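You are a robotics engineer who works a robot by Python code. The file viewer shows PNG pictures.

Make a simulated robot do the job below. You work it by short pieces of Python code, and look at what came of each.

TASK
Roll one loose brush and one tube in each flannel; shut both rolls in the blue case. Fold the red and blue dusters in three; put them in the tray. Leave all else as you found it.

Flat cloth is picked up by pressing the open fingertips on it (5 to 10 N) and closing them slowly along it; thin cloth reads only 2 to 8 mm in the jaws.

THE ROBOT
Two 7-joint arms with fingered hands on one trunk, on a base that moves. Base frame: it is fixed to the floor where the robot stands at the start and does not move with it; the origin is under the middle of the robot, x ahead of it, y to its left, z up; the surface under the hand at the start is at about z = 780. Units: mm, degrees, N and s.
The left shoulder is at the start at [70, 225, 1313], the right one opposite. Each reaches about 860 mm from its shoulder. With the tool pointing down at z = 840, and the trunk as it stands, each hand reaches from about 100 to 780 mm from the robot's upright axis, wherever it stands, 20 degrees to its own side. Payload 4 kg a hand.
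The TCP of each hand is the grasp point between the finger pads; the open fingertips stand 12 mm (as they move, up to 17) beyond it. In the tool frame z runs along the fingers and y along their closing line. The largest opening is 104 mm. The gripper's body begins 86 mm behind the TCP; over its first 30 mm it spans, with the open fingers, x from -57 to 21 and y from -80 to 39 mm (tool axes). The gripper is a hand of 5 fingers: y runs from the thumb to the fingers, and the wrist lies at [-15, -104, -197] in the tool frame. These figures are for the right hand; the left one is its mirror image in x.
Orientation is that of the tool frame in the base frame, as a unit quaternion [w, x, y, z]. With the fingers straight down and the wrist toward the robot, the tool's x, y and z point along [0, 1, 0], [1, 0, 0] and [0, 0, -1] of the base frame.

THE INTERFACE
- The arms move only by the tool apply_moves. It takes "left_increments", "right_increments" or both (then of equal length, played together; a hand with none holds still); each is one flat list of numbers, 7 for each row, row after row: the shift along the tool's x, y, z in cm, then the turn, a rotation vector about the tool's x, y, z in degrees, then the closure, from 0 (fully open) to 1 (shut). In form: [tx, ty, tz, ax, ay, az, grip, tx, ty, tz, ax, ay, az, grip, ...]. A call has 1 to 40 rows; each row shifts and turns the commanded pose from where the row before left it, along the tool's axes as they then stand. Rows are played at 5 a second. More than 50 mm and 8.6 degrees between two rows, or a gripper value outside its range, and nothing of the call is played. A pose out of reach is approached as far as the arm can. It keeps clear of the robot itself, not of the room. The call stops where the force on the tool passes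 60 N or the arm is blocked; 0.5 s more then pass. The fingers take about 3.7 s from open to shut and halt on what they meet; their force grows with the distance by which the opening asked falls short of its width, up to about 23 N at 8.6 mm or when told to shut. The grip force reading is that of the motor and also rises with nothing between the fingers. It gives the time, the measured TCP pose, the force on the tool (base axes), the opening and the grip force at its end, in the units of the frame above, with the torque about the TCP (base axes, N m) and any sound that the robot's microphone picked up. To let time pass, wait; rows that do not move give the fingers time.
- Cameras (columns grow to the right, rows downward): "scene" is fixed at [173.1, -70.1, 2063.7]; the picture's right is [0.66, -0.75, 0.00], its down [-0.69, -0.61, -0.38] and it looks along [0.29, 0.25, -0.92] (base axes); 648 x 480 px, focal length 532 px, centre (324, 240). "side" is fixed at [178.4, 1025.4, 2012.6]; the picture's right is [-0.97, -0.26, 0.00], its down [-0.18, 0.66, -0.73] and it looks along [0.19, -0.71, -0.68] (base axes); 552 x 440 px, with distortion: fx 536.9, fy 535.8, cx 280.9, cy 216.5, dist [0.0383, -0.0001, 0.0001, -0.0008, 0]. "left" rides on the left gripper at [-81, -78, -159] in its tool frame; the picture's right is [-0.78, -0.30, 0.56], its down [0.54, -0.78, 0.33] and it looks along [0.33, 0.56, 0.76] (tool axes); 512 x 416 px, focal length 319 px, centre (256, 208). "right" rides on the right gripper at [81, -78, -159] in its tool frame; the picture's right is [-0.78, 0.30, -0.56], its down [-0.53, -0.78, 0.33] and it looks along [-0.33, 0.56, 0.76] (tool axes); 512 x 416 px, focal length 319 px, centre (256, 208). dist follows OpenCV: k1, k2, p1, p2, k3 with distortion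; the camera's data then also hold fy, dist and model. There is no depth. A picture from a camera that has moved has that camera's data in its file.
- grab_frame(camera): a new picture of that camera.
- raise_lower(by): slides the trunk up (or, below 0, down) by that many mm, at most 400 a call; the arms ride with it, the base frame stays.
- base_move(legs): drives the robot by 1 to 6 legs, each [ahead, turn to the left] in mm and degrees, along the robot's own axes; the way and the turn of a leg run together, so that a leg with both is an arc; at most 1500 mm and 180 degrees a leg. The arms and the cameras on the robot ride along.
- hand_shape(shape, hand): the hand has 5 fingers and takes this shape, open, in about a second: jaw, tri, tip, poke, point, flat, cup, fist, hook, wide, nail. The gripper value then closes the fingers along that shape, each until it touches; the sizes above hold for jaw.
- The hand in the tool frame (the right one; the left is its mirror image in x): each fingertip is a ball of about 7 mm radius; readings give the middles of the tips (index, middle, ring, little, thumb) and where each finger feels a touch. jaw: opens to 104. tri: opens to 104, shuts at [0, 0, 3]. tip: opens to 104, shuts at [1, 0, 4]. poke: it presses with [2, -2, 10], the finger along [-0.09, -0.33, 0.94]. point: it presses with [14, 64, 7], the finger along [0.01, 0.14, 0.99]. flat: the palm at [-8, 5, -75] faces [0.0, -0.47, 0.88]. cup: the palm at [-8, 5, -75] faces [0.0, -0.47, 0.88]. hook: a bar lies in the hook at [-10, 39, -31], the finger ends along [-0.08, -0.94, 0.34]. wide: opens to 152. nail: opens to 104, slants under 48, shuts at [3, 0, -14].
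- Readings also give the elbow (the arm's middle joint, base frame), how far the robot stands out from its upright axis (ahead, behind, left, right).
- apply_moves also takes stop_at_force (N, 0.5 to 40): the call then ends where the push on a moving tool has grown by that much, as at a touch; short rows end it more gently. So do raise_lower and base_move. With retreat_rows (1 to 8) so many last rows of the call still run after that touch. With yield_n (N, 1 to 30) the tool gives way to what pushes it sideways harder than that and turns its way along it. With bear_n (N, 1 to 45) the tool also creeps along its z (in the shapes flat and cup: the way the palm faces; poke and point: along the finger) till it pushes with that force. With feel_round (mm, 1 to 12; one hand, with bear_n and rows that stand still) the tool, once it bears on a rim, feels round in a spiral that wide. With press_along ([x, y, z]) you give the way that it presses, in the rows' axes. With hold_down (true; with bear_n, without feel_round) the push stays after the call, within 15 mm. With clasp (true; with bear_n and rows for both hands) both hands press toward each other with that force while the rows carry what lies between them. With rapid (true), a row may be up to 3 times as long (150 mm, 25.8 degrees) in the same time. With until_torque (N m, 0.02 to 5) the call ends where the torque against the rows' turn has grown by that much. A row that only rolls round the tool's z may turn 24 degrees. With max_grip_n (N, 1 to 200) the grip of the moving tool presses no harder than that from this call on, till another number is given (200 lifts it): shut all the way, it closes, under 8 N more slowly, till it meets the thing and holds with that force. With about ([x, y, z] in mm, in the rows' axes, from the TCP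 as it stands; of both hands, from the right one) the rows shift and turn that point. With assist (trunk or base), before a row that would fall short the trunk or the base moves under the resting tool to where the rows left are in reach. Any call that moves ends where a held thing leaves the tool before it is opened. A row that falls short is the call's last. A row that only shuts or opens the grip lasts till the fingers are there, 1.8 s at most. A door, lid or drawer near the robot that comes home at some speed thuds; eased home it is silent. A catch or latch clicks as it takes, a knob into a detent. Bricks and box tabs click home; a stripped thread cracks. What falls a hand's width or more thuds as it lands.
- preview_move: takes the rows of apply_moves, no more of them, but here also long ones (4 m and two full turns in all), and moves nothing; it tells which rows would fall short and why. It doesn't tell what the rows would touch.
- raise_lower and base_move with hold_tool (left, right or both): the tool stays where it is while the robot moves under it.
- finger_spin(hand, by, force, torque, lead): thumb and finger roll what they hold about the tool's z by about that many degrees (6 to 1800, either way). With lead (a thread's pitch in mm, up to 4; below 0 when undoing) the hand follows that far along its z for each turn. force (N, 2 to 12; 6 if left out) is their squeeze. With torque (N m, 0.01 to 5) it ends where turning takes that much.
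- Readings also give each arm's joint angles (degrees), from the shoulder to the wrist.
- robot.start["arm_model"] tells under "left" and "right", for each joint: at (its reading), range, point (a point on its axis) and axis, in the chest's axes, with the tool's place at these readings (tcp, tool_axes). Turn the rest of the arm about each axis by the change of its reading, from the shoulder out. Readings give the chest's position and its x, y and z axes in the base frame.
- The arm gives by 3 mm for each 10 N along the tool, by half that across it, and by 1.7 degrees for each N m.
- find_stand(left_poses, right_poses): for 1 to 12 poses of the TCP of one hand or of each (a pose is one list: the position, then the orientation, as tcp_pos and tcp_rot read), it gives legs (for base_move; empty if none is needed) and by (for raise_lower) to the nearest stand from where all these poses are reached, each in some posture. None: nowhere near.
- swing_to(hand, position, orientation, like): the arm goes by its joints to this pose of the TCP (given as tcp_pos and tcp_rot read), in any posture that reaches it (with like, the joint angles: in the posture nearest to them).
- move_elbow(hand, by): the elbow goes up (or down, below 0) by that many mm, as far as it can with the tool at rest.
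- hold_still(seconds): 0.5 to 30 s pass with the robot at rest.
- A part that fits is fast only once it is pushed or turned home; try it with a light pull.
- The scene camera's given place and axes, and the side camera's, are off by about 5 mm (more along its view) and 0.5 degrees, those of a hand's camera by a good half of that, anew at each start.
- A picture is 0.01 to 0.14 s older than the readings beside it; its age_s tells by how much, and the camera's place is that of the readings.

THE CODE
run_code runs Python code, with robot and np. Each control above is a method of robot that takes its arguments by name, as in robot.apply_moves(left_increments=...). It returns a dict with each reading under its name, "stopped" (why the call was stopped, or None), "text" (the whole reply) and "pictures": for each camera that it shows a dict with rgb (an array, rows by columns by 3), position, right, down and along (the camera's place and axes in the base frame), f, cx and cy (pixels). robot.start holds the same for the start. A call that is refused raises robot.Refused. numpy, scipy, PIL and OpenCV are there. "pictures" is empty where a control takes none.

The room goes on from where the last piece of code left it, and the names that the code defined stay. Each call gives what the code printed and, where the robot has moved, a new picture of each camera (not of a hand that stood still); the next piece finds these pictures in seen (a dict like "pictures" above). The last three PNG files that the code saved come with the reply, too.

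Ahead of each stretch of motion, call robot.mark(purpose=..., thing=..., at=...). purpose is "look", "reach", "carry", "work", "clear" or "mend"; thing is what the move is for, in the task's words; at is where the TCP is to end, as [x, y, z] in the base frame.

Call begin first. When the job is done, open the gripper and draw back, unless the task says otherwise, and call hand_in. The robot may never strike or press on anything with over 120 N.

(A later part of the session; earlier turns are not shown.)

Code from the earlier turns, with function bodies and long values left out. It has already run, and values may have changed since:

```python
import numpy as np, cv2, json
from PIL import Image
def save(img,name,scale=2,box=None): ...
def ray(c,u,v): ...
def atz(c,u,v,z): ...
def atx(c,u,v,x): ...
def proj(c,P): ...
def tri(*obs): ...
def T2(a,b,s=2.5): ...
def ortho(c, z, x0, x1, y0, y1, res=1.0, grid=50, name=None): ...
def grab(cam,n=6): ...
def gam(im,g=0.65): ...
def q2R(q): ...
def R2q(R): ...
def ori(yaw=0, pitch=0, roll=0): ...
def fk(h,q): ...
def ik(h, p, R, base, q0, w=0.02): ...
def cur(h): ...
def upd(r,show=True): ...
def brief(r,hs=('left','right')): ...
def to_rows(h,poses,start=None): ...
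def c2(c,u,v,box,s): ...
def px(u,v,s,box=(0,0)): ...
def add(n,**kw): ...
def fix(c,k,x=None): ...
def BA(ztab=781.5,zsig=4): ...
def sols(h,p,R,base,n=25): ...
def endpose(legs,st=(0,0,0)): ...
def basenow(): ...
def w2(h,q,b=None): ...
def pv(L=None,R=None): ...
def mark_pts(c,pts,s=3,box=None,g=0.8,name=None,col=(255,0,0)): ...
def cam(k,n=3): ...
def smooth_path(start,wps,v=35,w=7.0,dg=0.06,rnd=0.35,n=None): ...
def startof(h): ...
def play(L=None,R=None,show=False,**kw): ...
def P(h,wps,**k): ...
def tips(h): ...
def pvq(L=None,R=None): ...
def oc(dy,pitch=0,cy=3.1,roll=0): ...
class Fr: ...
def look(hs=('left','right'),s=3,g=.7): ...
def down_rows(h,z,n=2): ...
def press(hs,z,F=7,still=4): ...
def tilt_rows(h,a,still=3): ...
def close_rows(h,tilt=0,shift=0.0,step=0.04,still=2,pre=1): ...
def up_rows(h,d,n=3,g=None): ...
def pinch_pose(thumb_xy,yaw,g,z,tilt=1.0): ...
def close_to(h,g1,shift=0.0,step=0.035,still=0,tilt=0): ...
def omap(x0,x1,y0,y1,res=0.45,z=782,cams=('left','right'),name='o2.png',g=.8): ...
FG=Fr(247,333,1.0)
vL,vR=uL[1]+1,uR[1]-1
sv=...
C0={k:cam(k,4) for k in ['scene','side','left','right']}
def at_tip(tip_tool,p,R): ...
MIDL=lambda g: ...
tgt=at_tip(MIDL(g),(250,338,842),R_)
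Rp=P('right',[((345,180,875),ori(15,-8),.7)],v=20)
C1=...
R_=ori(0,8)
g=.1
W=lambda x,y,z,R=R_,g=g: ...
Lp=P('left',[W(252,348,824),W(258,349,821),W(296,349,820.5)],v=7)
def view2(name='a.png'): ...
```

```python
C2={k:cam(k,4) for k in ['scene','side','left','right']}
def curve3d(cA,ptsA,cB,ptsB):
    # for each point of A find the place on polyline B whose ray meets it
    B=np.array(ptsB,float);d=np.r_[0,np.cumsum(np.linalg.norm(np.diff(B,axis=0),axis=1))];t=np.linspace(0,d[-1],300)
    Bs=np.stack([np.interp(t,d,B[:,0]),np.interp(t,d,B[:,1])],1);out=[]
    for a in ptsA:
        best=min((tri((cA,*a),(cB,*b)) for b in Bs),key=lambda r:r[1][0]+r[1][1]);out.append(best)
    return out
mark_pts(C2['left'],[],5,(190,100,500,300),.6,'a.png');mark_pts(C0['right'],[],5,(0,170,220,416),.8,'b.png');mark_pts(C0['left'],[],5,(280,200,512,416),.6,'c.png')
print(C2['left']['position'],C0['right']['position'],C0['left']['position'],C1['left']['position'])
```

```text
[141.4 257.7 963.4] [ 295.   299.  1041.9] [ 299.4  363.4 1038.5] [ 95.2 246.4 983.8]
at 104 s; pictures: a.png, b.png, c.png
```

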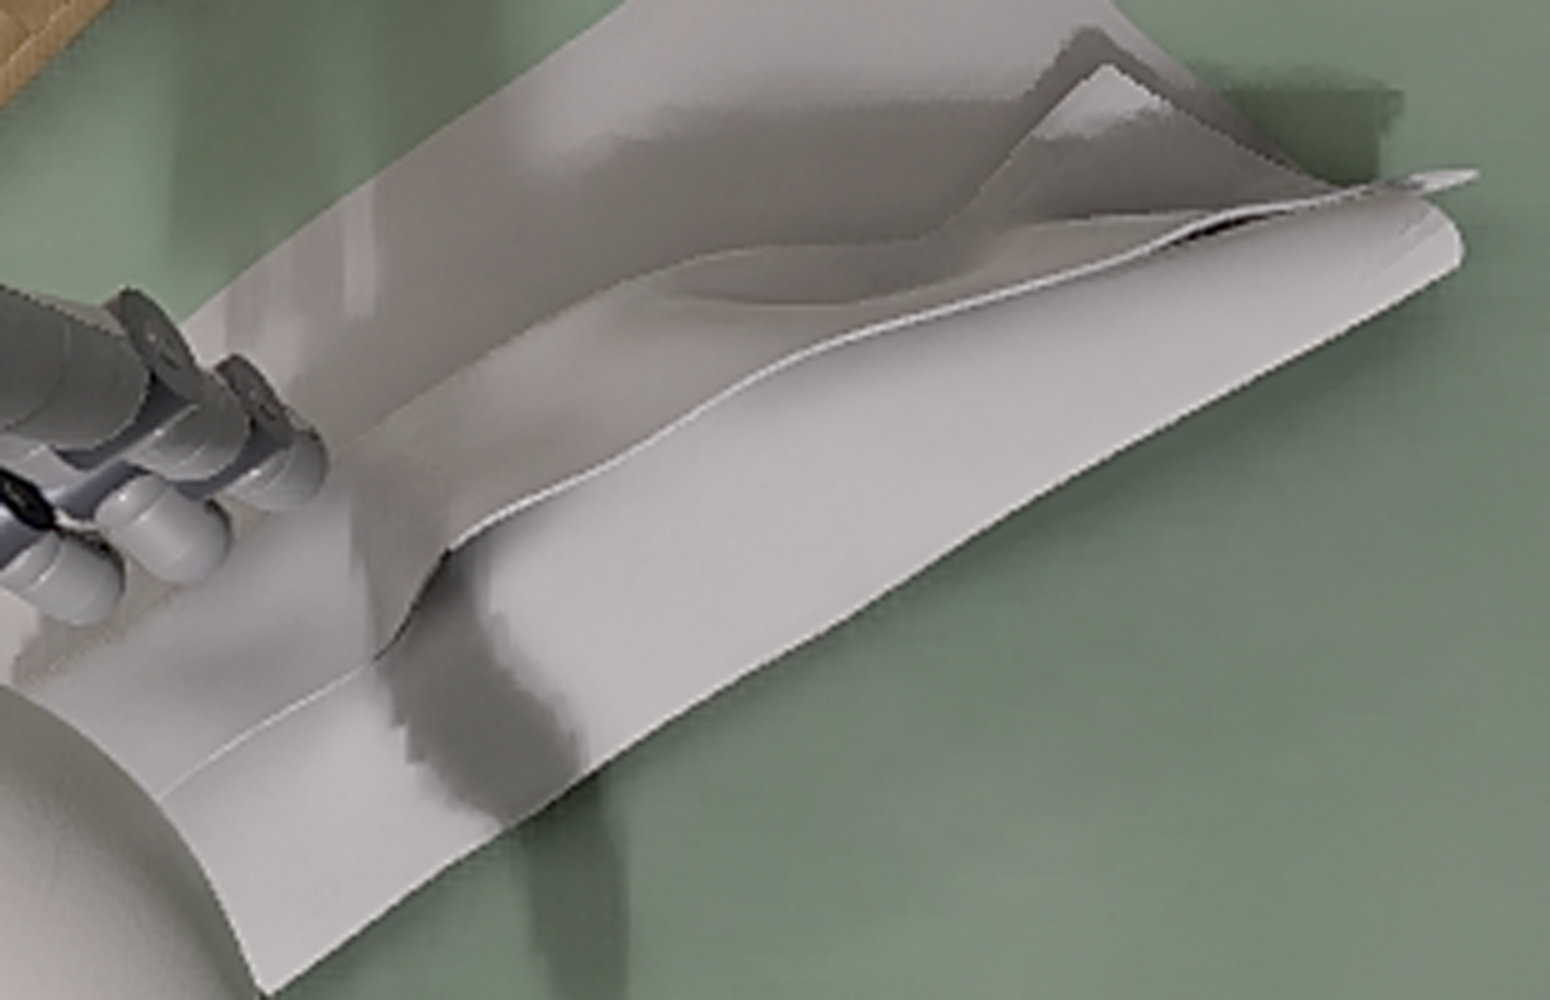

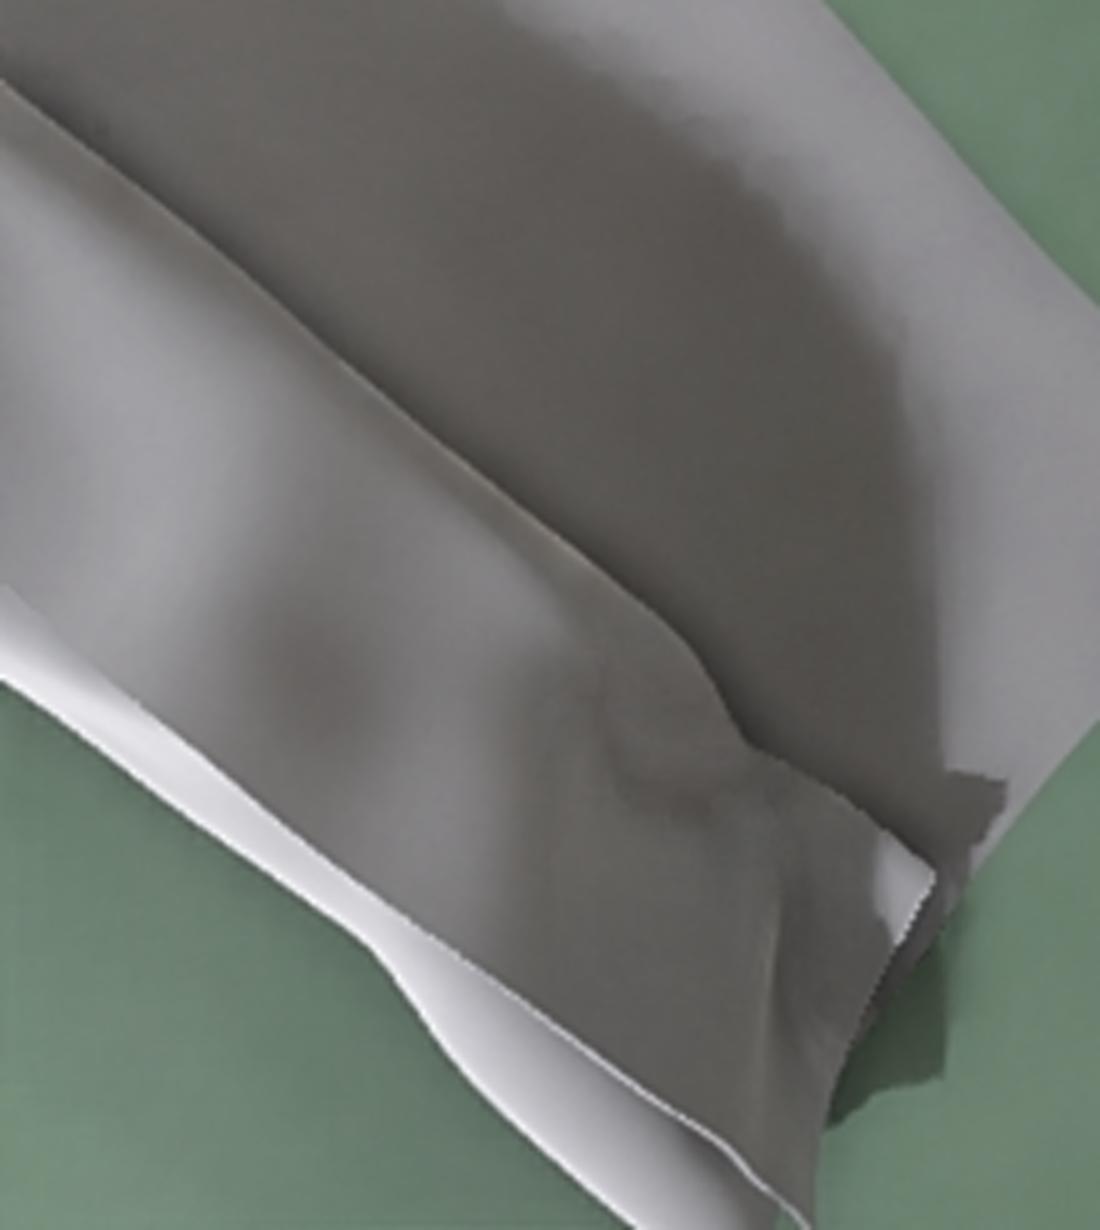

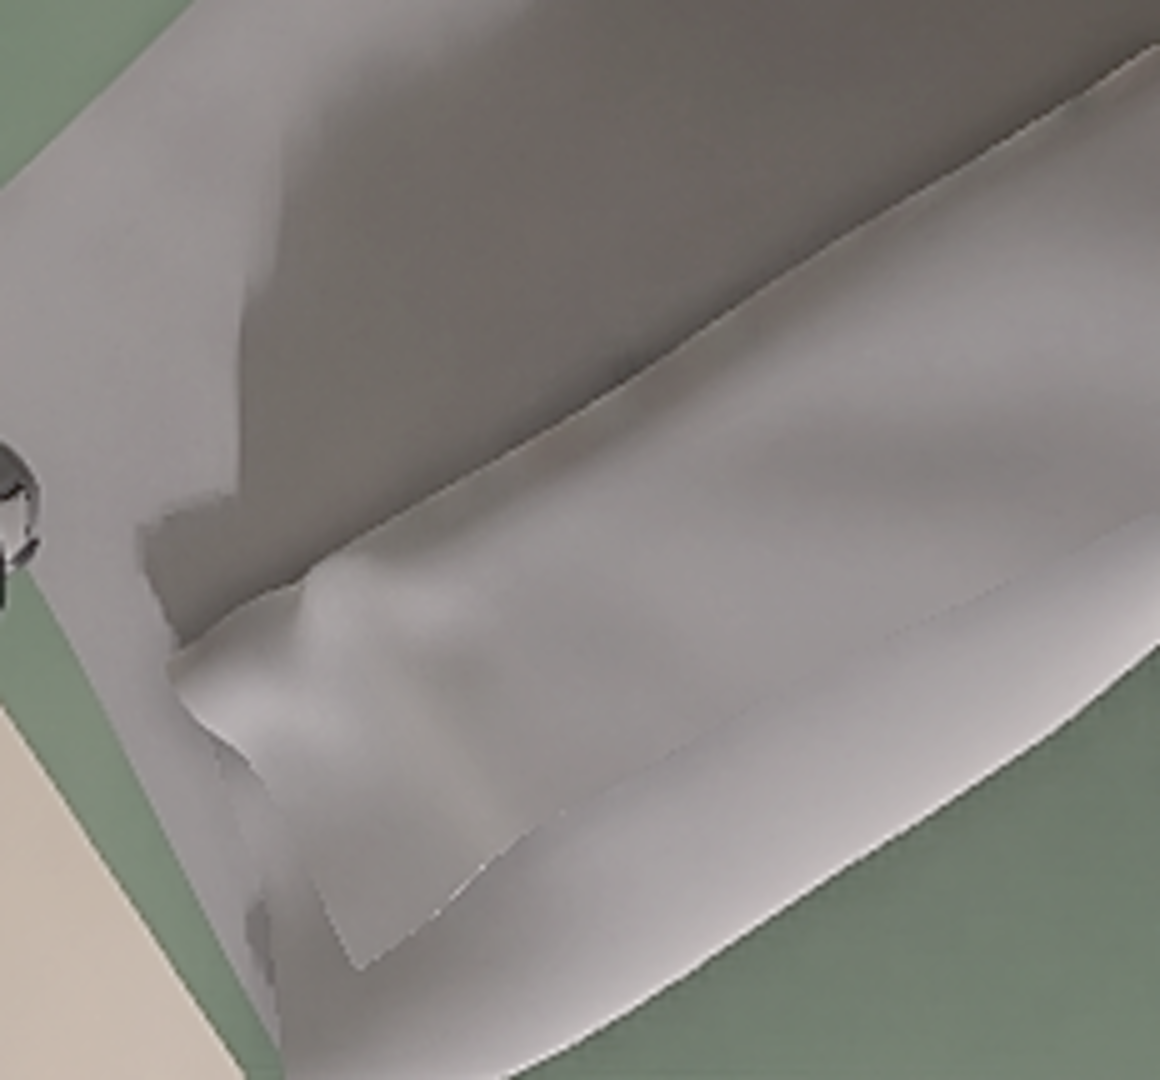

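```python
A=[px(*p,5,(190,100)) for p in [(160,798),(375,658),(450,548),(620,458),(800,358),(1000,293),(1130,258),(1230,215),(1400,182),(1478,173)]]
B=[px(*p,5,(0,170)) for p in [(-200,440),(0,585),(135,700),(300,835),(460,958),(640,1090),(720,1145),(810,1228),(860,1290)]]
for p,e in curve3d(C2['left'],A,C0['right'],B): print(p,e)
print()
A=[px(*p,5,(190,100)) for p in [(360,435),(520,335),(700,260),(850,245),(925,238),(1108,66)]]
B=[px(*p,5,(0,170)) for p in [(-200,-70),(0,80),(240,270),(500,495),(690,648),(748,742),(850,805),(935,878)]]
for p,e in curve3d(C2['left'],A,C0['right'],B): print(p,e)
```

```text
[261.3 358.2 819.5] [4.7, 4.7]
[263.  328.8 816. ] [0.0, 0.0]
[263.2 310.4 825.3] [0.0, 0.0]
[261.8 287.8 823.2] [0.1, 0.1]
[260.9 265.  821.3] [0.0, 0.0]
[259.6 244.1 813.3] [0.0, 0.0]
[258.7 231.2 807.2] [0.1, 0.1]
[258.4 220.6 804.4] [0.1, 0.1]
[256.  204.9 796.3] [0.1, 0.1]
[254.8 198.  791.9] [0.1, 0.1]

[302.7 322.5 811.8] [0.1, 0.1]
[301.9 295.3 810.2] [0.0, 0.0]
[302.2 270.3 801.5] [0.2, 0.2]
[299.  253.1 790.2] [0.0, 0.0]
[298.  244.6 783.8] [0.1, 0.1]
[299.1 215.  790.6] [0.0, 0.0]
at 104 s; pictures: none, as the robot has not moved
```

```python
TH=lambda g:np.array([0,-(8+52*(1-g)),3.])
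def WT(x,y,z,R,g): return (at_tip(TH(g),(x,y,z),R),R,g)
R_=ori(0,25)
Lp=P('left',[WT(200,320,818,ori(0,14),.22),WT(238,258,809,R_,.5)],v=20,dg=.07)
Lp2=smooth_path(Lp[-1],[WT(252,257,807,R_,.5),WT(266,257,807,R_,.5)],v=7)
if pvq(Lp+Lp2):
    r=play(Lp+Lp2);print(tips('left'))
    view2()
```

```text
PREVIEW 14 every row is in reach
t 107.3 stopped None
  left [295.4, 256.4, 823.6] F [-0.1, 0.8, 0.6] gap 51.6 gf 0.1 q [9.2, 39.0, -64.8, 107.6, -40.4, -55.9, 87.9]
   err left [-0.1 -0.6 -0.5] 0.3
    ["left joints allow a turn about the tool's z of: [110.0, -100.0]"]
[[327.9 249.8 833.6]
 [326.9 267.4 833.8]
 [326.2 284.5 837.9]
 [322.9 298.4 849.6]
 [266.3 256.8 806.8]]
at 107 s; pictures: scene, left, side, a.png
```

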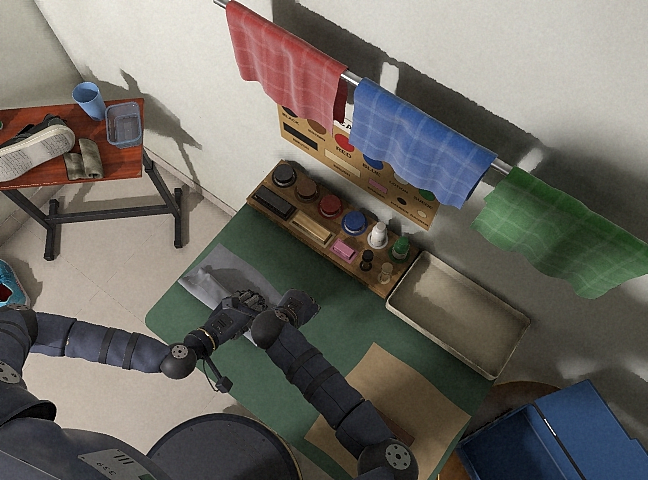

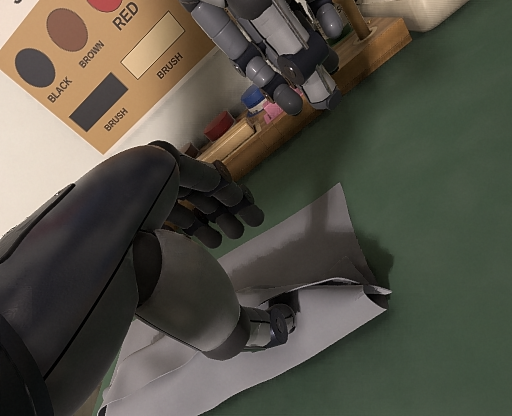

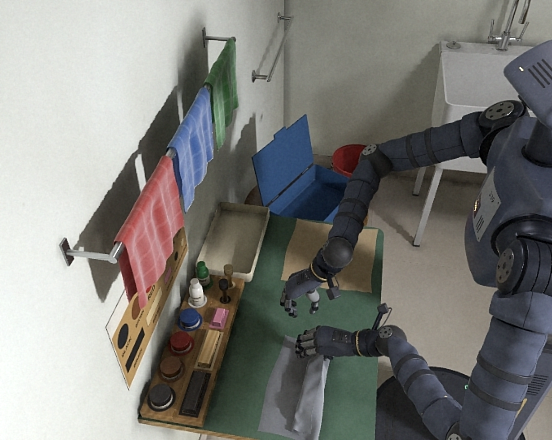

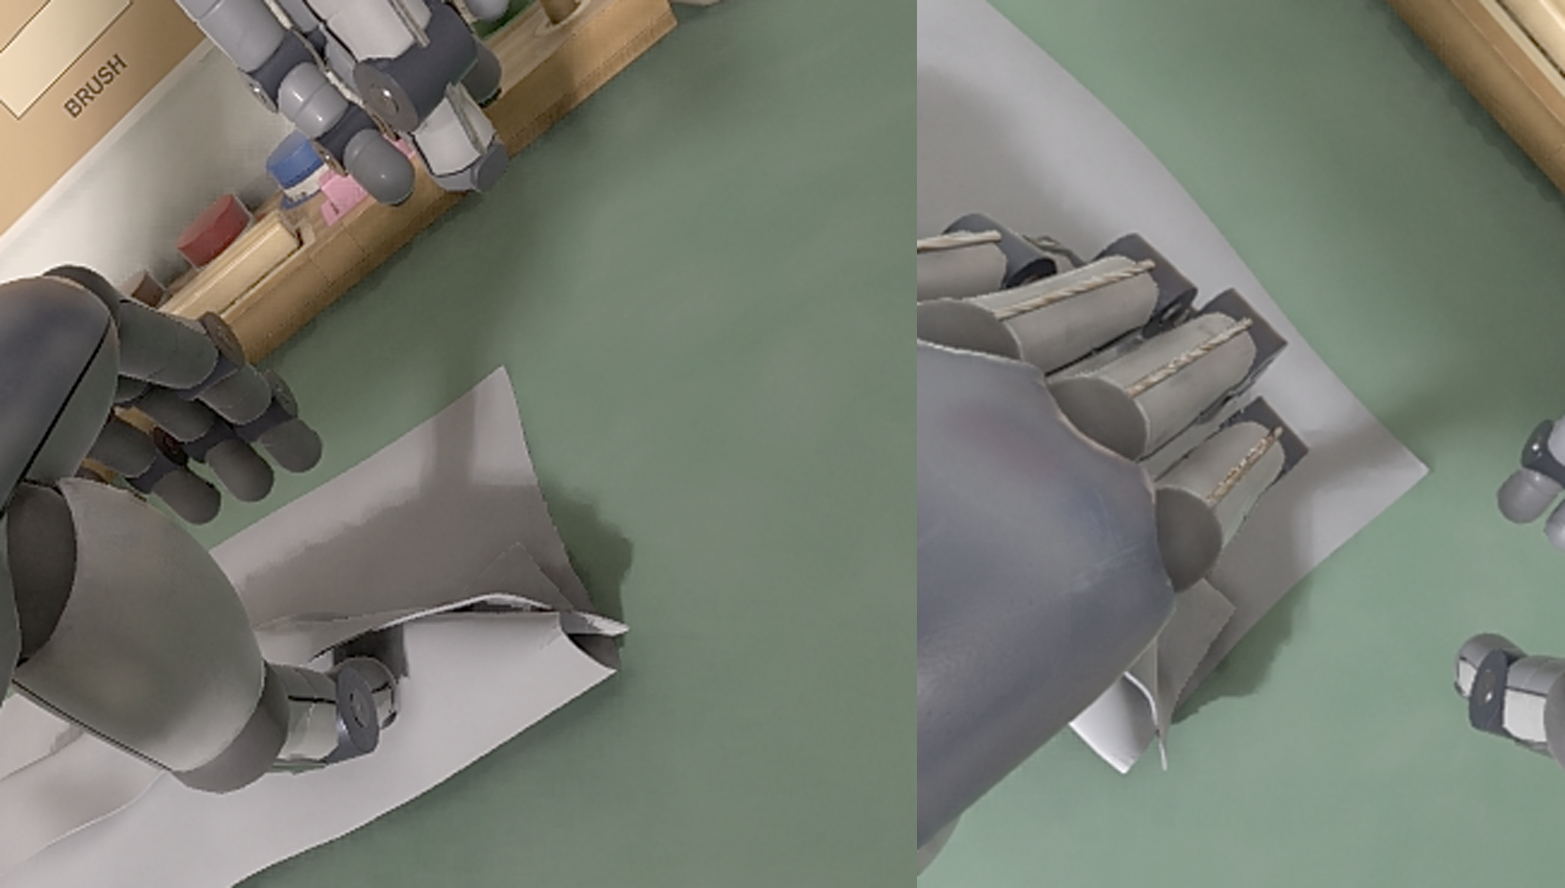

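```python
Lp=P('left',[WT(272,257,814,R_,.5),WT(282,258,824,R_,.5)],v=6)
r=play(Lp);print(tips('left'))
view2();sv((240,320,380,440),7,'b.png')
```

```text
t 108.8 stopped None
  left [311.5, 257.6, 840.4] F [-0.4, 0.6, -1.7] gap 51.6 gf 0.0 q [11.4, 39.2, -63.8, 109.1, -36.4, -56.3, 84.7]
   err left [-0.  -0.4 -0.7] 0.3
    ["left joints allow a turn about the tool's z of: [110.0, -90.0]"]
[[344.  250.9 850.4]
 [343.  268.6 850.7]
 [342.2 285.7 854.8]
 [338.9 299.6 866.5]
 [282.4 258.  823.5]]
at 109 s; pictures: scene, left, side, a.png, b.png
```

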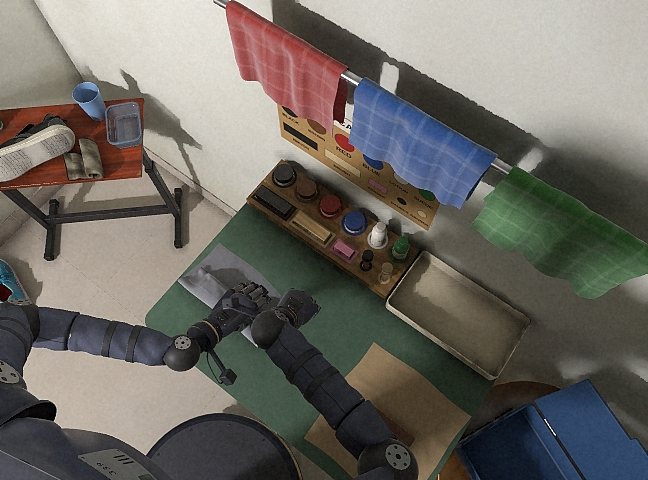

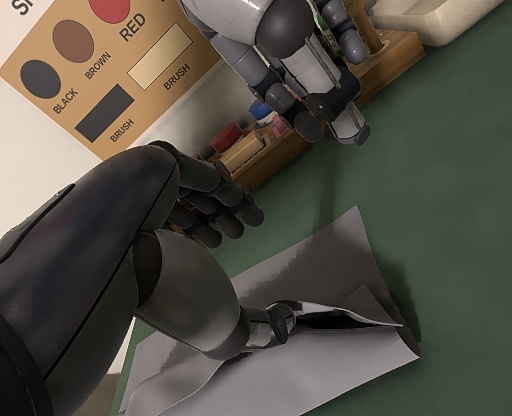

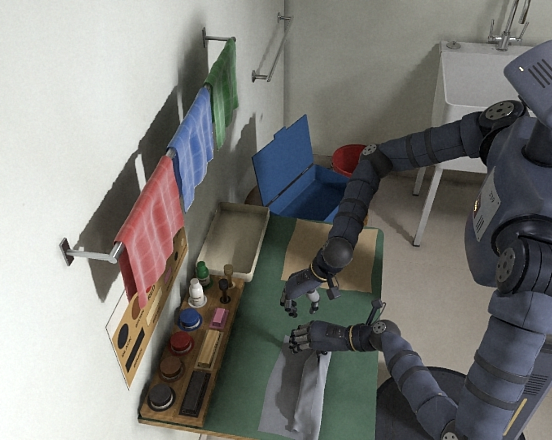

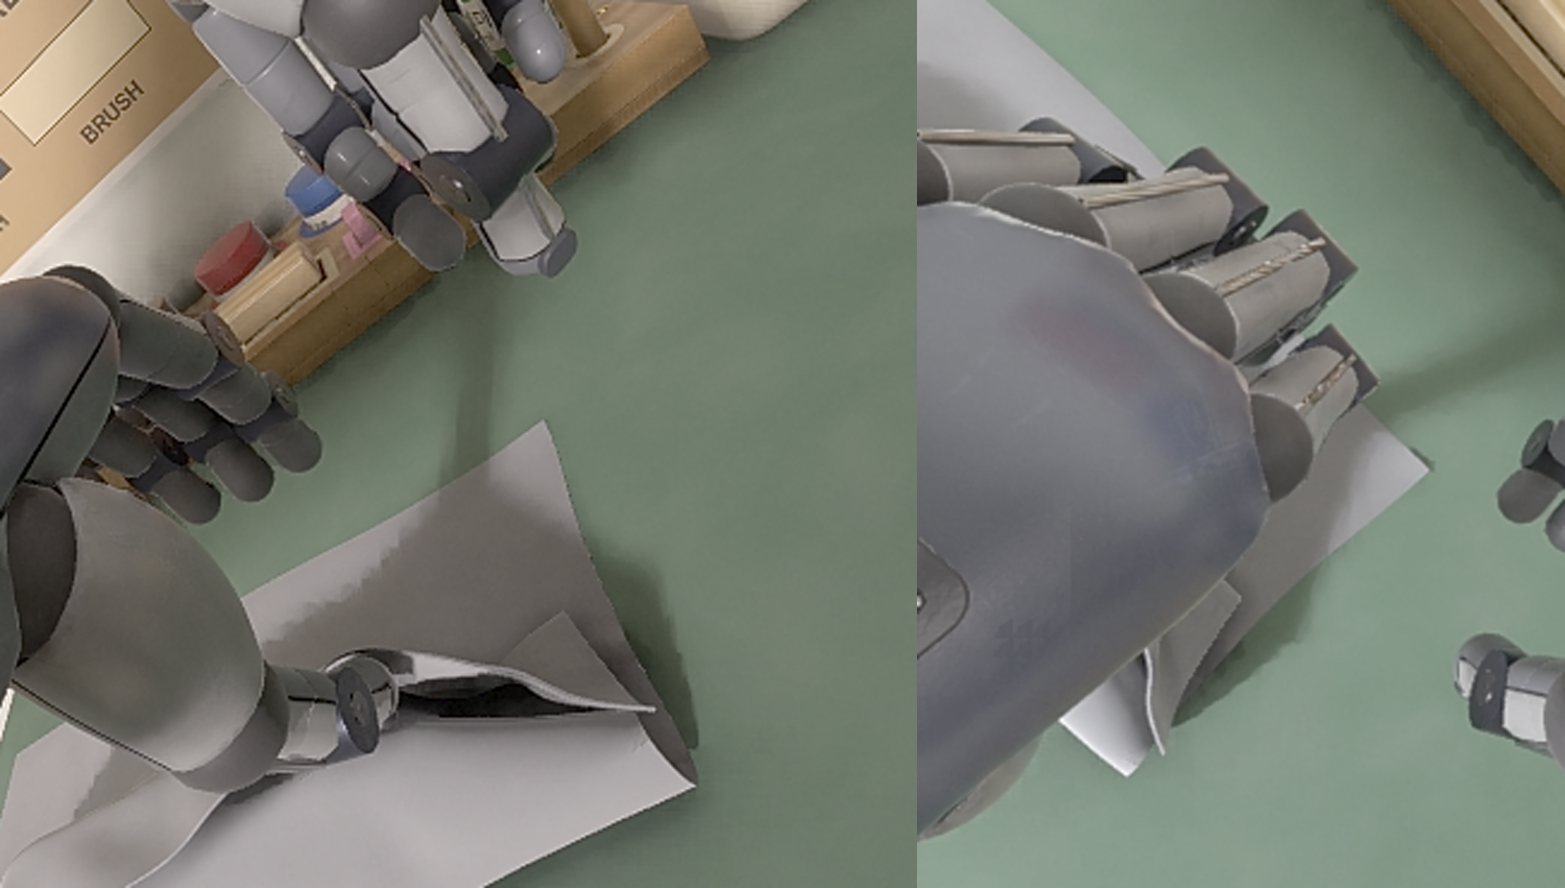

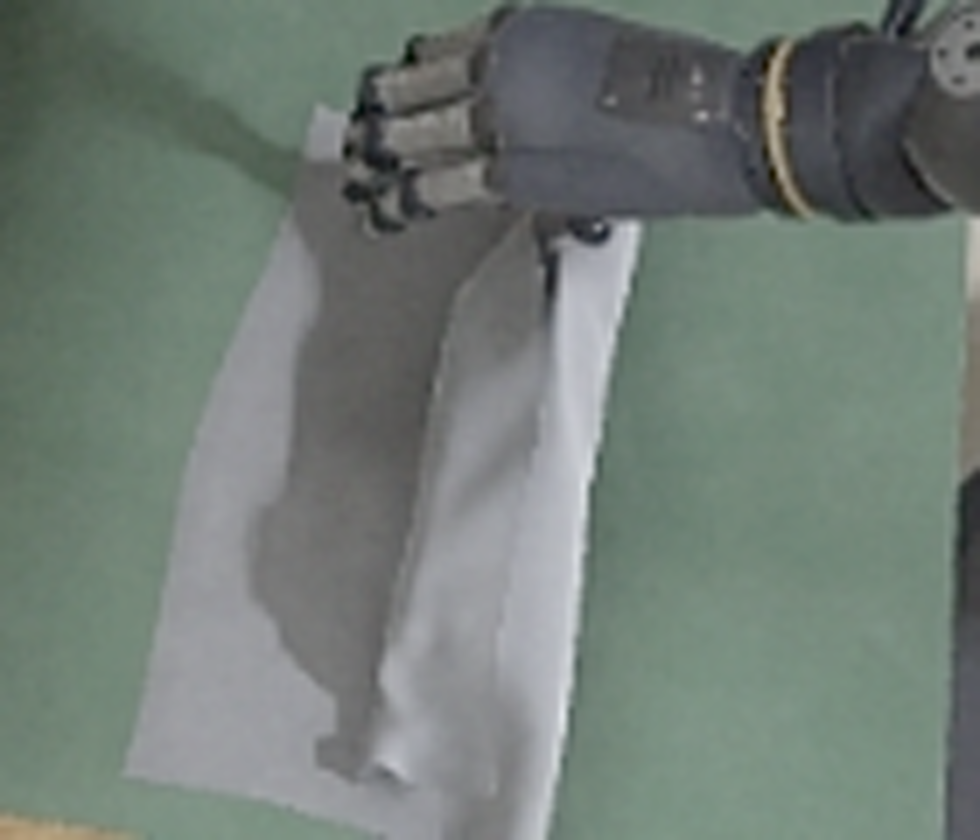

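```python
Lp=P('left',[WT(291,266,823,R_,.5),WT(292,295,824,R_,.5),WT(292,335,822,R_,.5)],v=8)
r=play(Lp);print(tips('left'))
view2();sv((240,320,380,440),7,'b.png')
```

```text
t 111.8 stopped None
  left [320.9, 334.7, 838.6] F [-0.4, -0.8, 0.4] gap 51.6 gf 0.0 q [10.7, 49.4, -60.1, 108.1, -34.8, -47.1, 90.6]
   err left [-0.6 -0.3 -0.5] 0.3
    ["left joints allow a turn about the tool's z of: [310.0, -160.0]"]
[[353.4 328.1 848.6]
 [352.4 345.7 848.8]
 [351.7 362.8 852.9]
 [348.4 376.7 864.6]
 [291.8 335.1 821.8]]
at 112 s; pictures: scene, left, side, a.png, b.png
```

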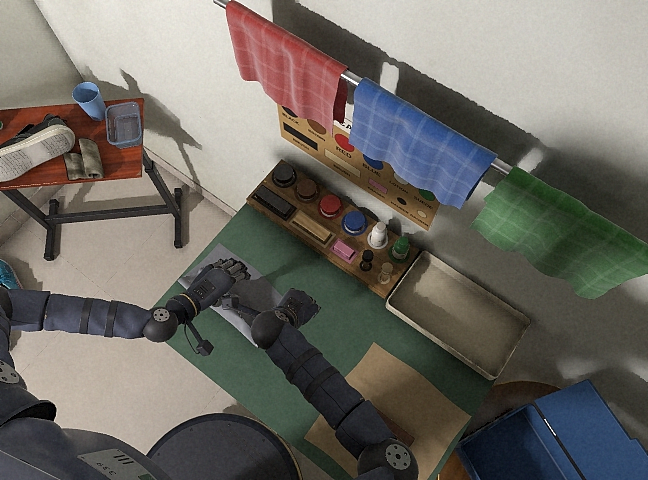

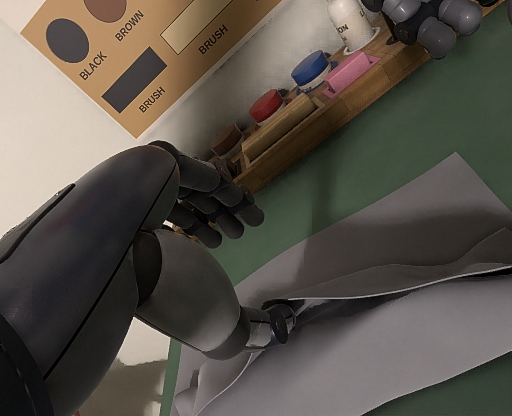

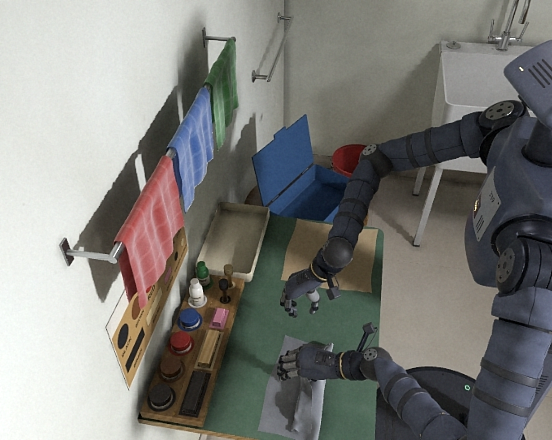

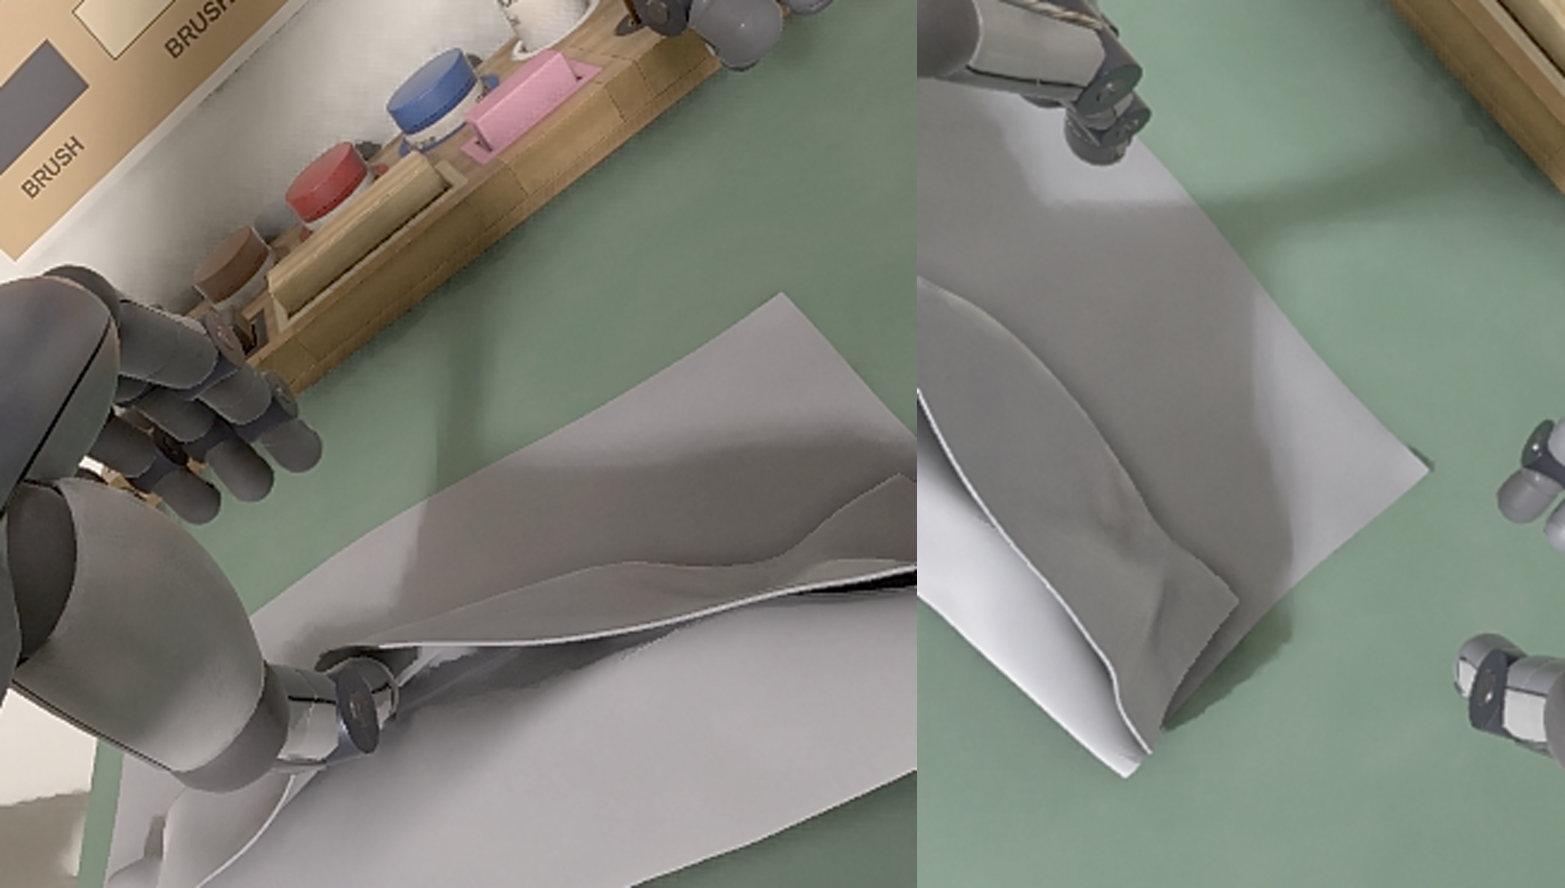

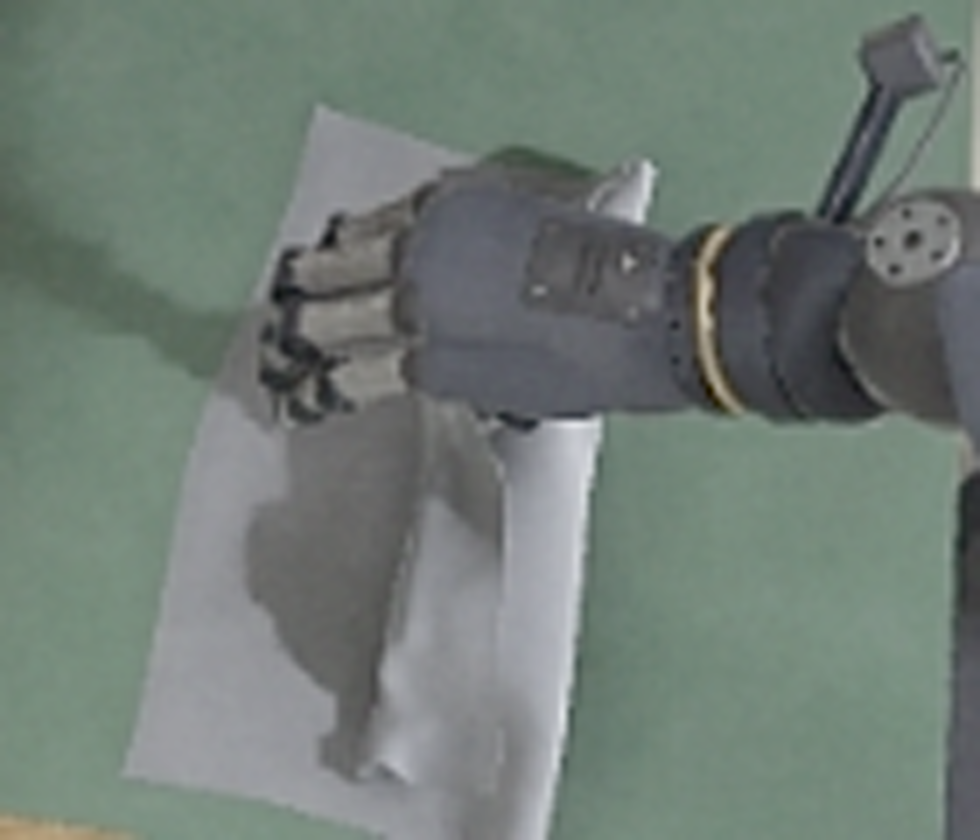

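```python
Lp=[WT(293,335,822,R_,g) for g in np.linspace(.56,1,9)]
r=play(Lp+[Lp[-1]]*3);print(tips('left'))
view2()
```

```text
t 114.7 stopped None
  left [299.1, 334.4, 827.8] F [1.8, 2.3, -1.1] gap 0.0 gf 22.6 q [8.0, 50.1, -61.3, 108.6, -39.4, -47.9, 94.3]
   err left [ 0.1 -0.6 -0.3] 0.1
    ['left_mean force: [1.87, 2.27, -1.09]', 'right_mean force: [-0.29, -0.25, -1.43]', "left joints allow a turn about the tool's z of: [310.0, -160.0]"]
[[303.2 330.5 825.7]
 [302.1 345.4 823.5]
 [299.7 361.6 826.7]
 [296.1 377.5 840. ]
 [294.1 336.6 820.2]]
at 115 s; pictures: scene, left, side, a.png
```

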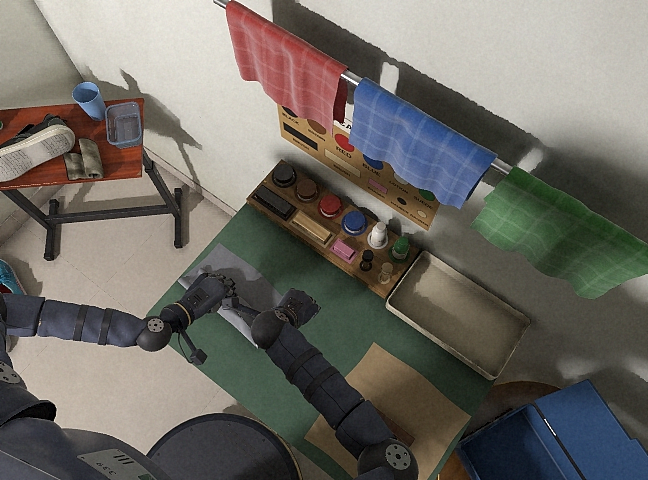

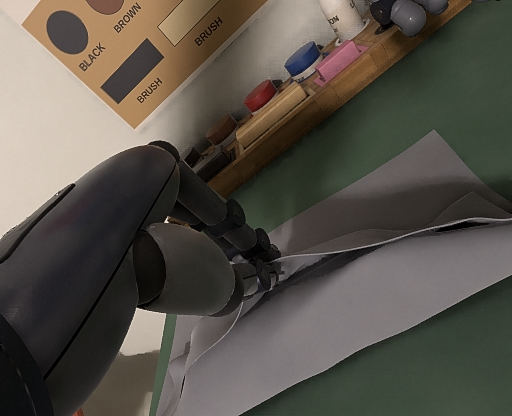

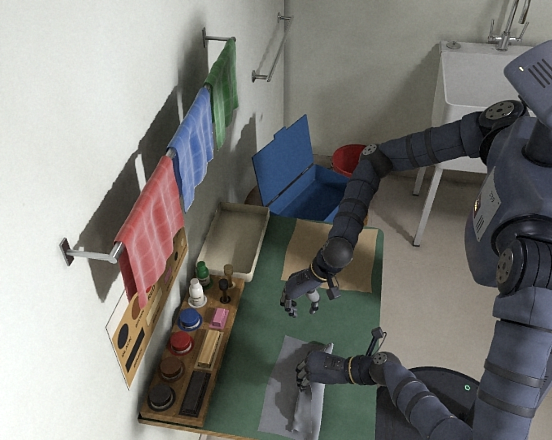

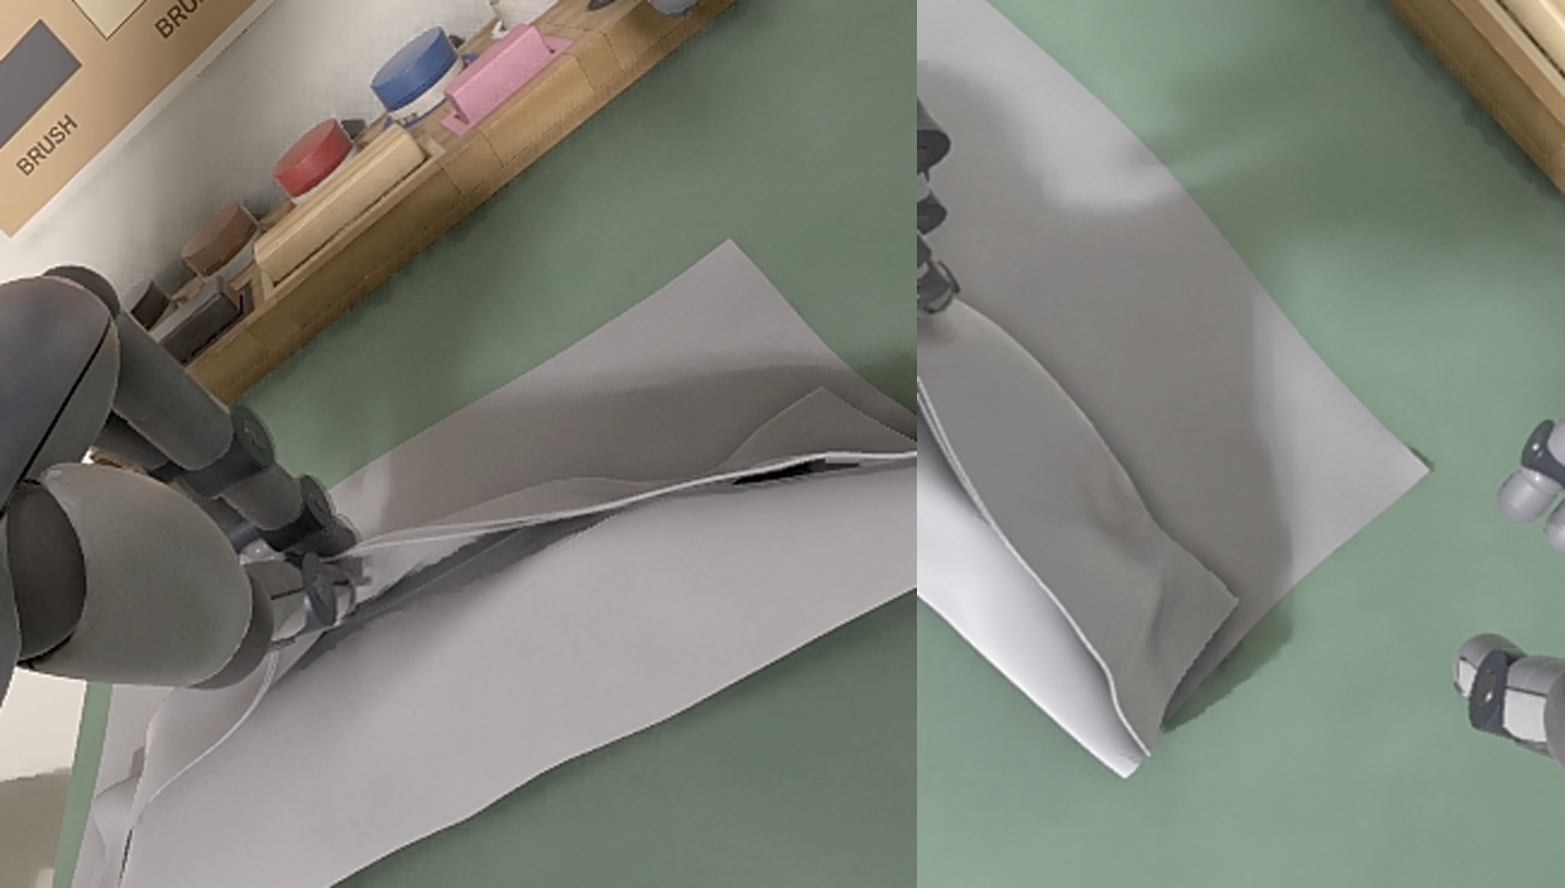

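```python
robot.mark(purpose='work',thing='edge of the grey flannel',at=[312,335,866])
Lp=P('left',[((303,335,848),ori(0,12),1),((312,335,866),ori(0,-5),1)],v=8,w=4)
r=play(Lp)
view2();sv((240,320,380,440),7,'b.png');omap(170,430,160,510,z=800,cams=('scene','left'),name='o1.png');
```

```text
t 117.4 stopped None
  left [311.3, 334.4, 865.9] F [-3.0, 2.2, -0.7] gap 0.0 gf 23.0 q [31.6, 51.5, -64.6, 112.0, 22.5, -63.0, 60.3]
   err left [-0.7 -0.6 -0.1] 0.1
    ["left joints allow a turn about the tool's z of: [210.0, -70.0]"]
at 118 s; pictures: scene, left, side, a.png, b.png, o1.png
```

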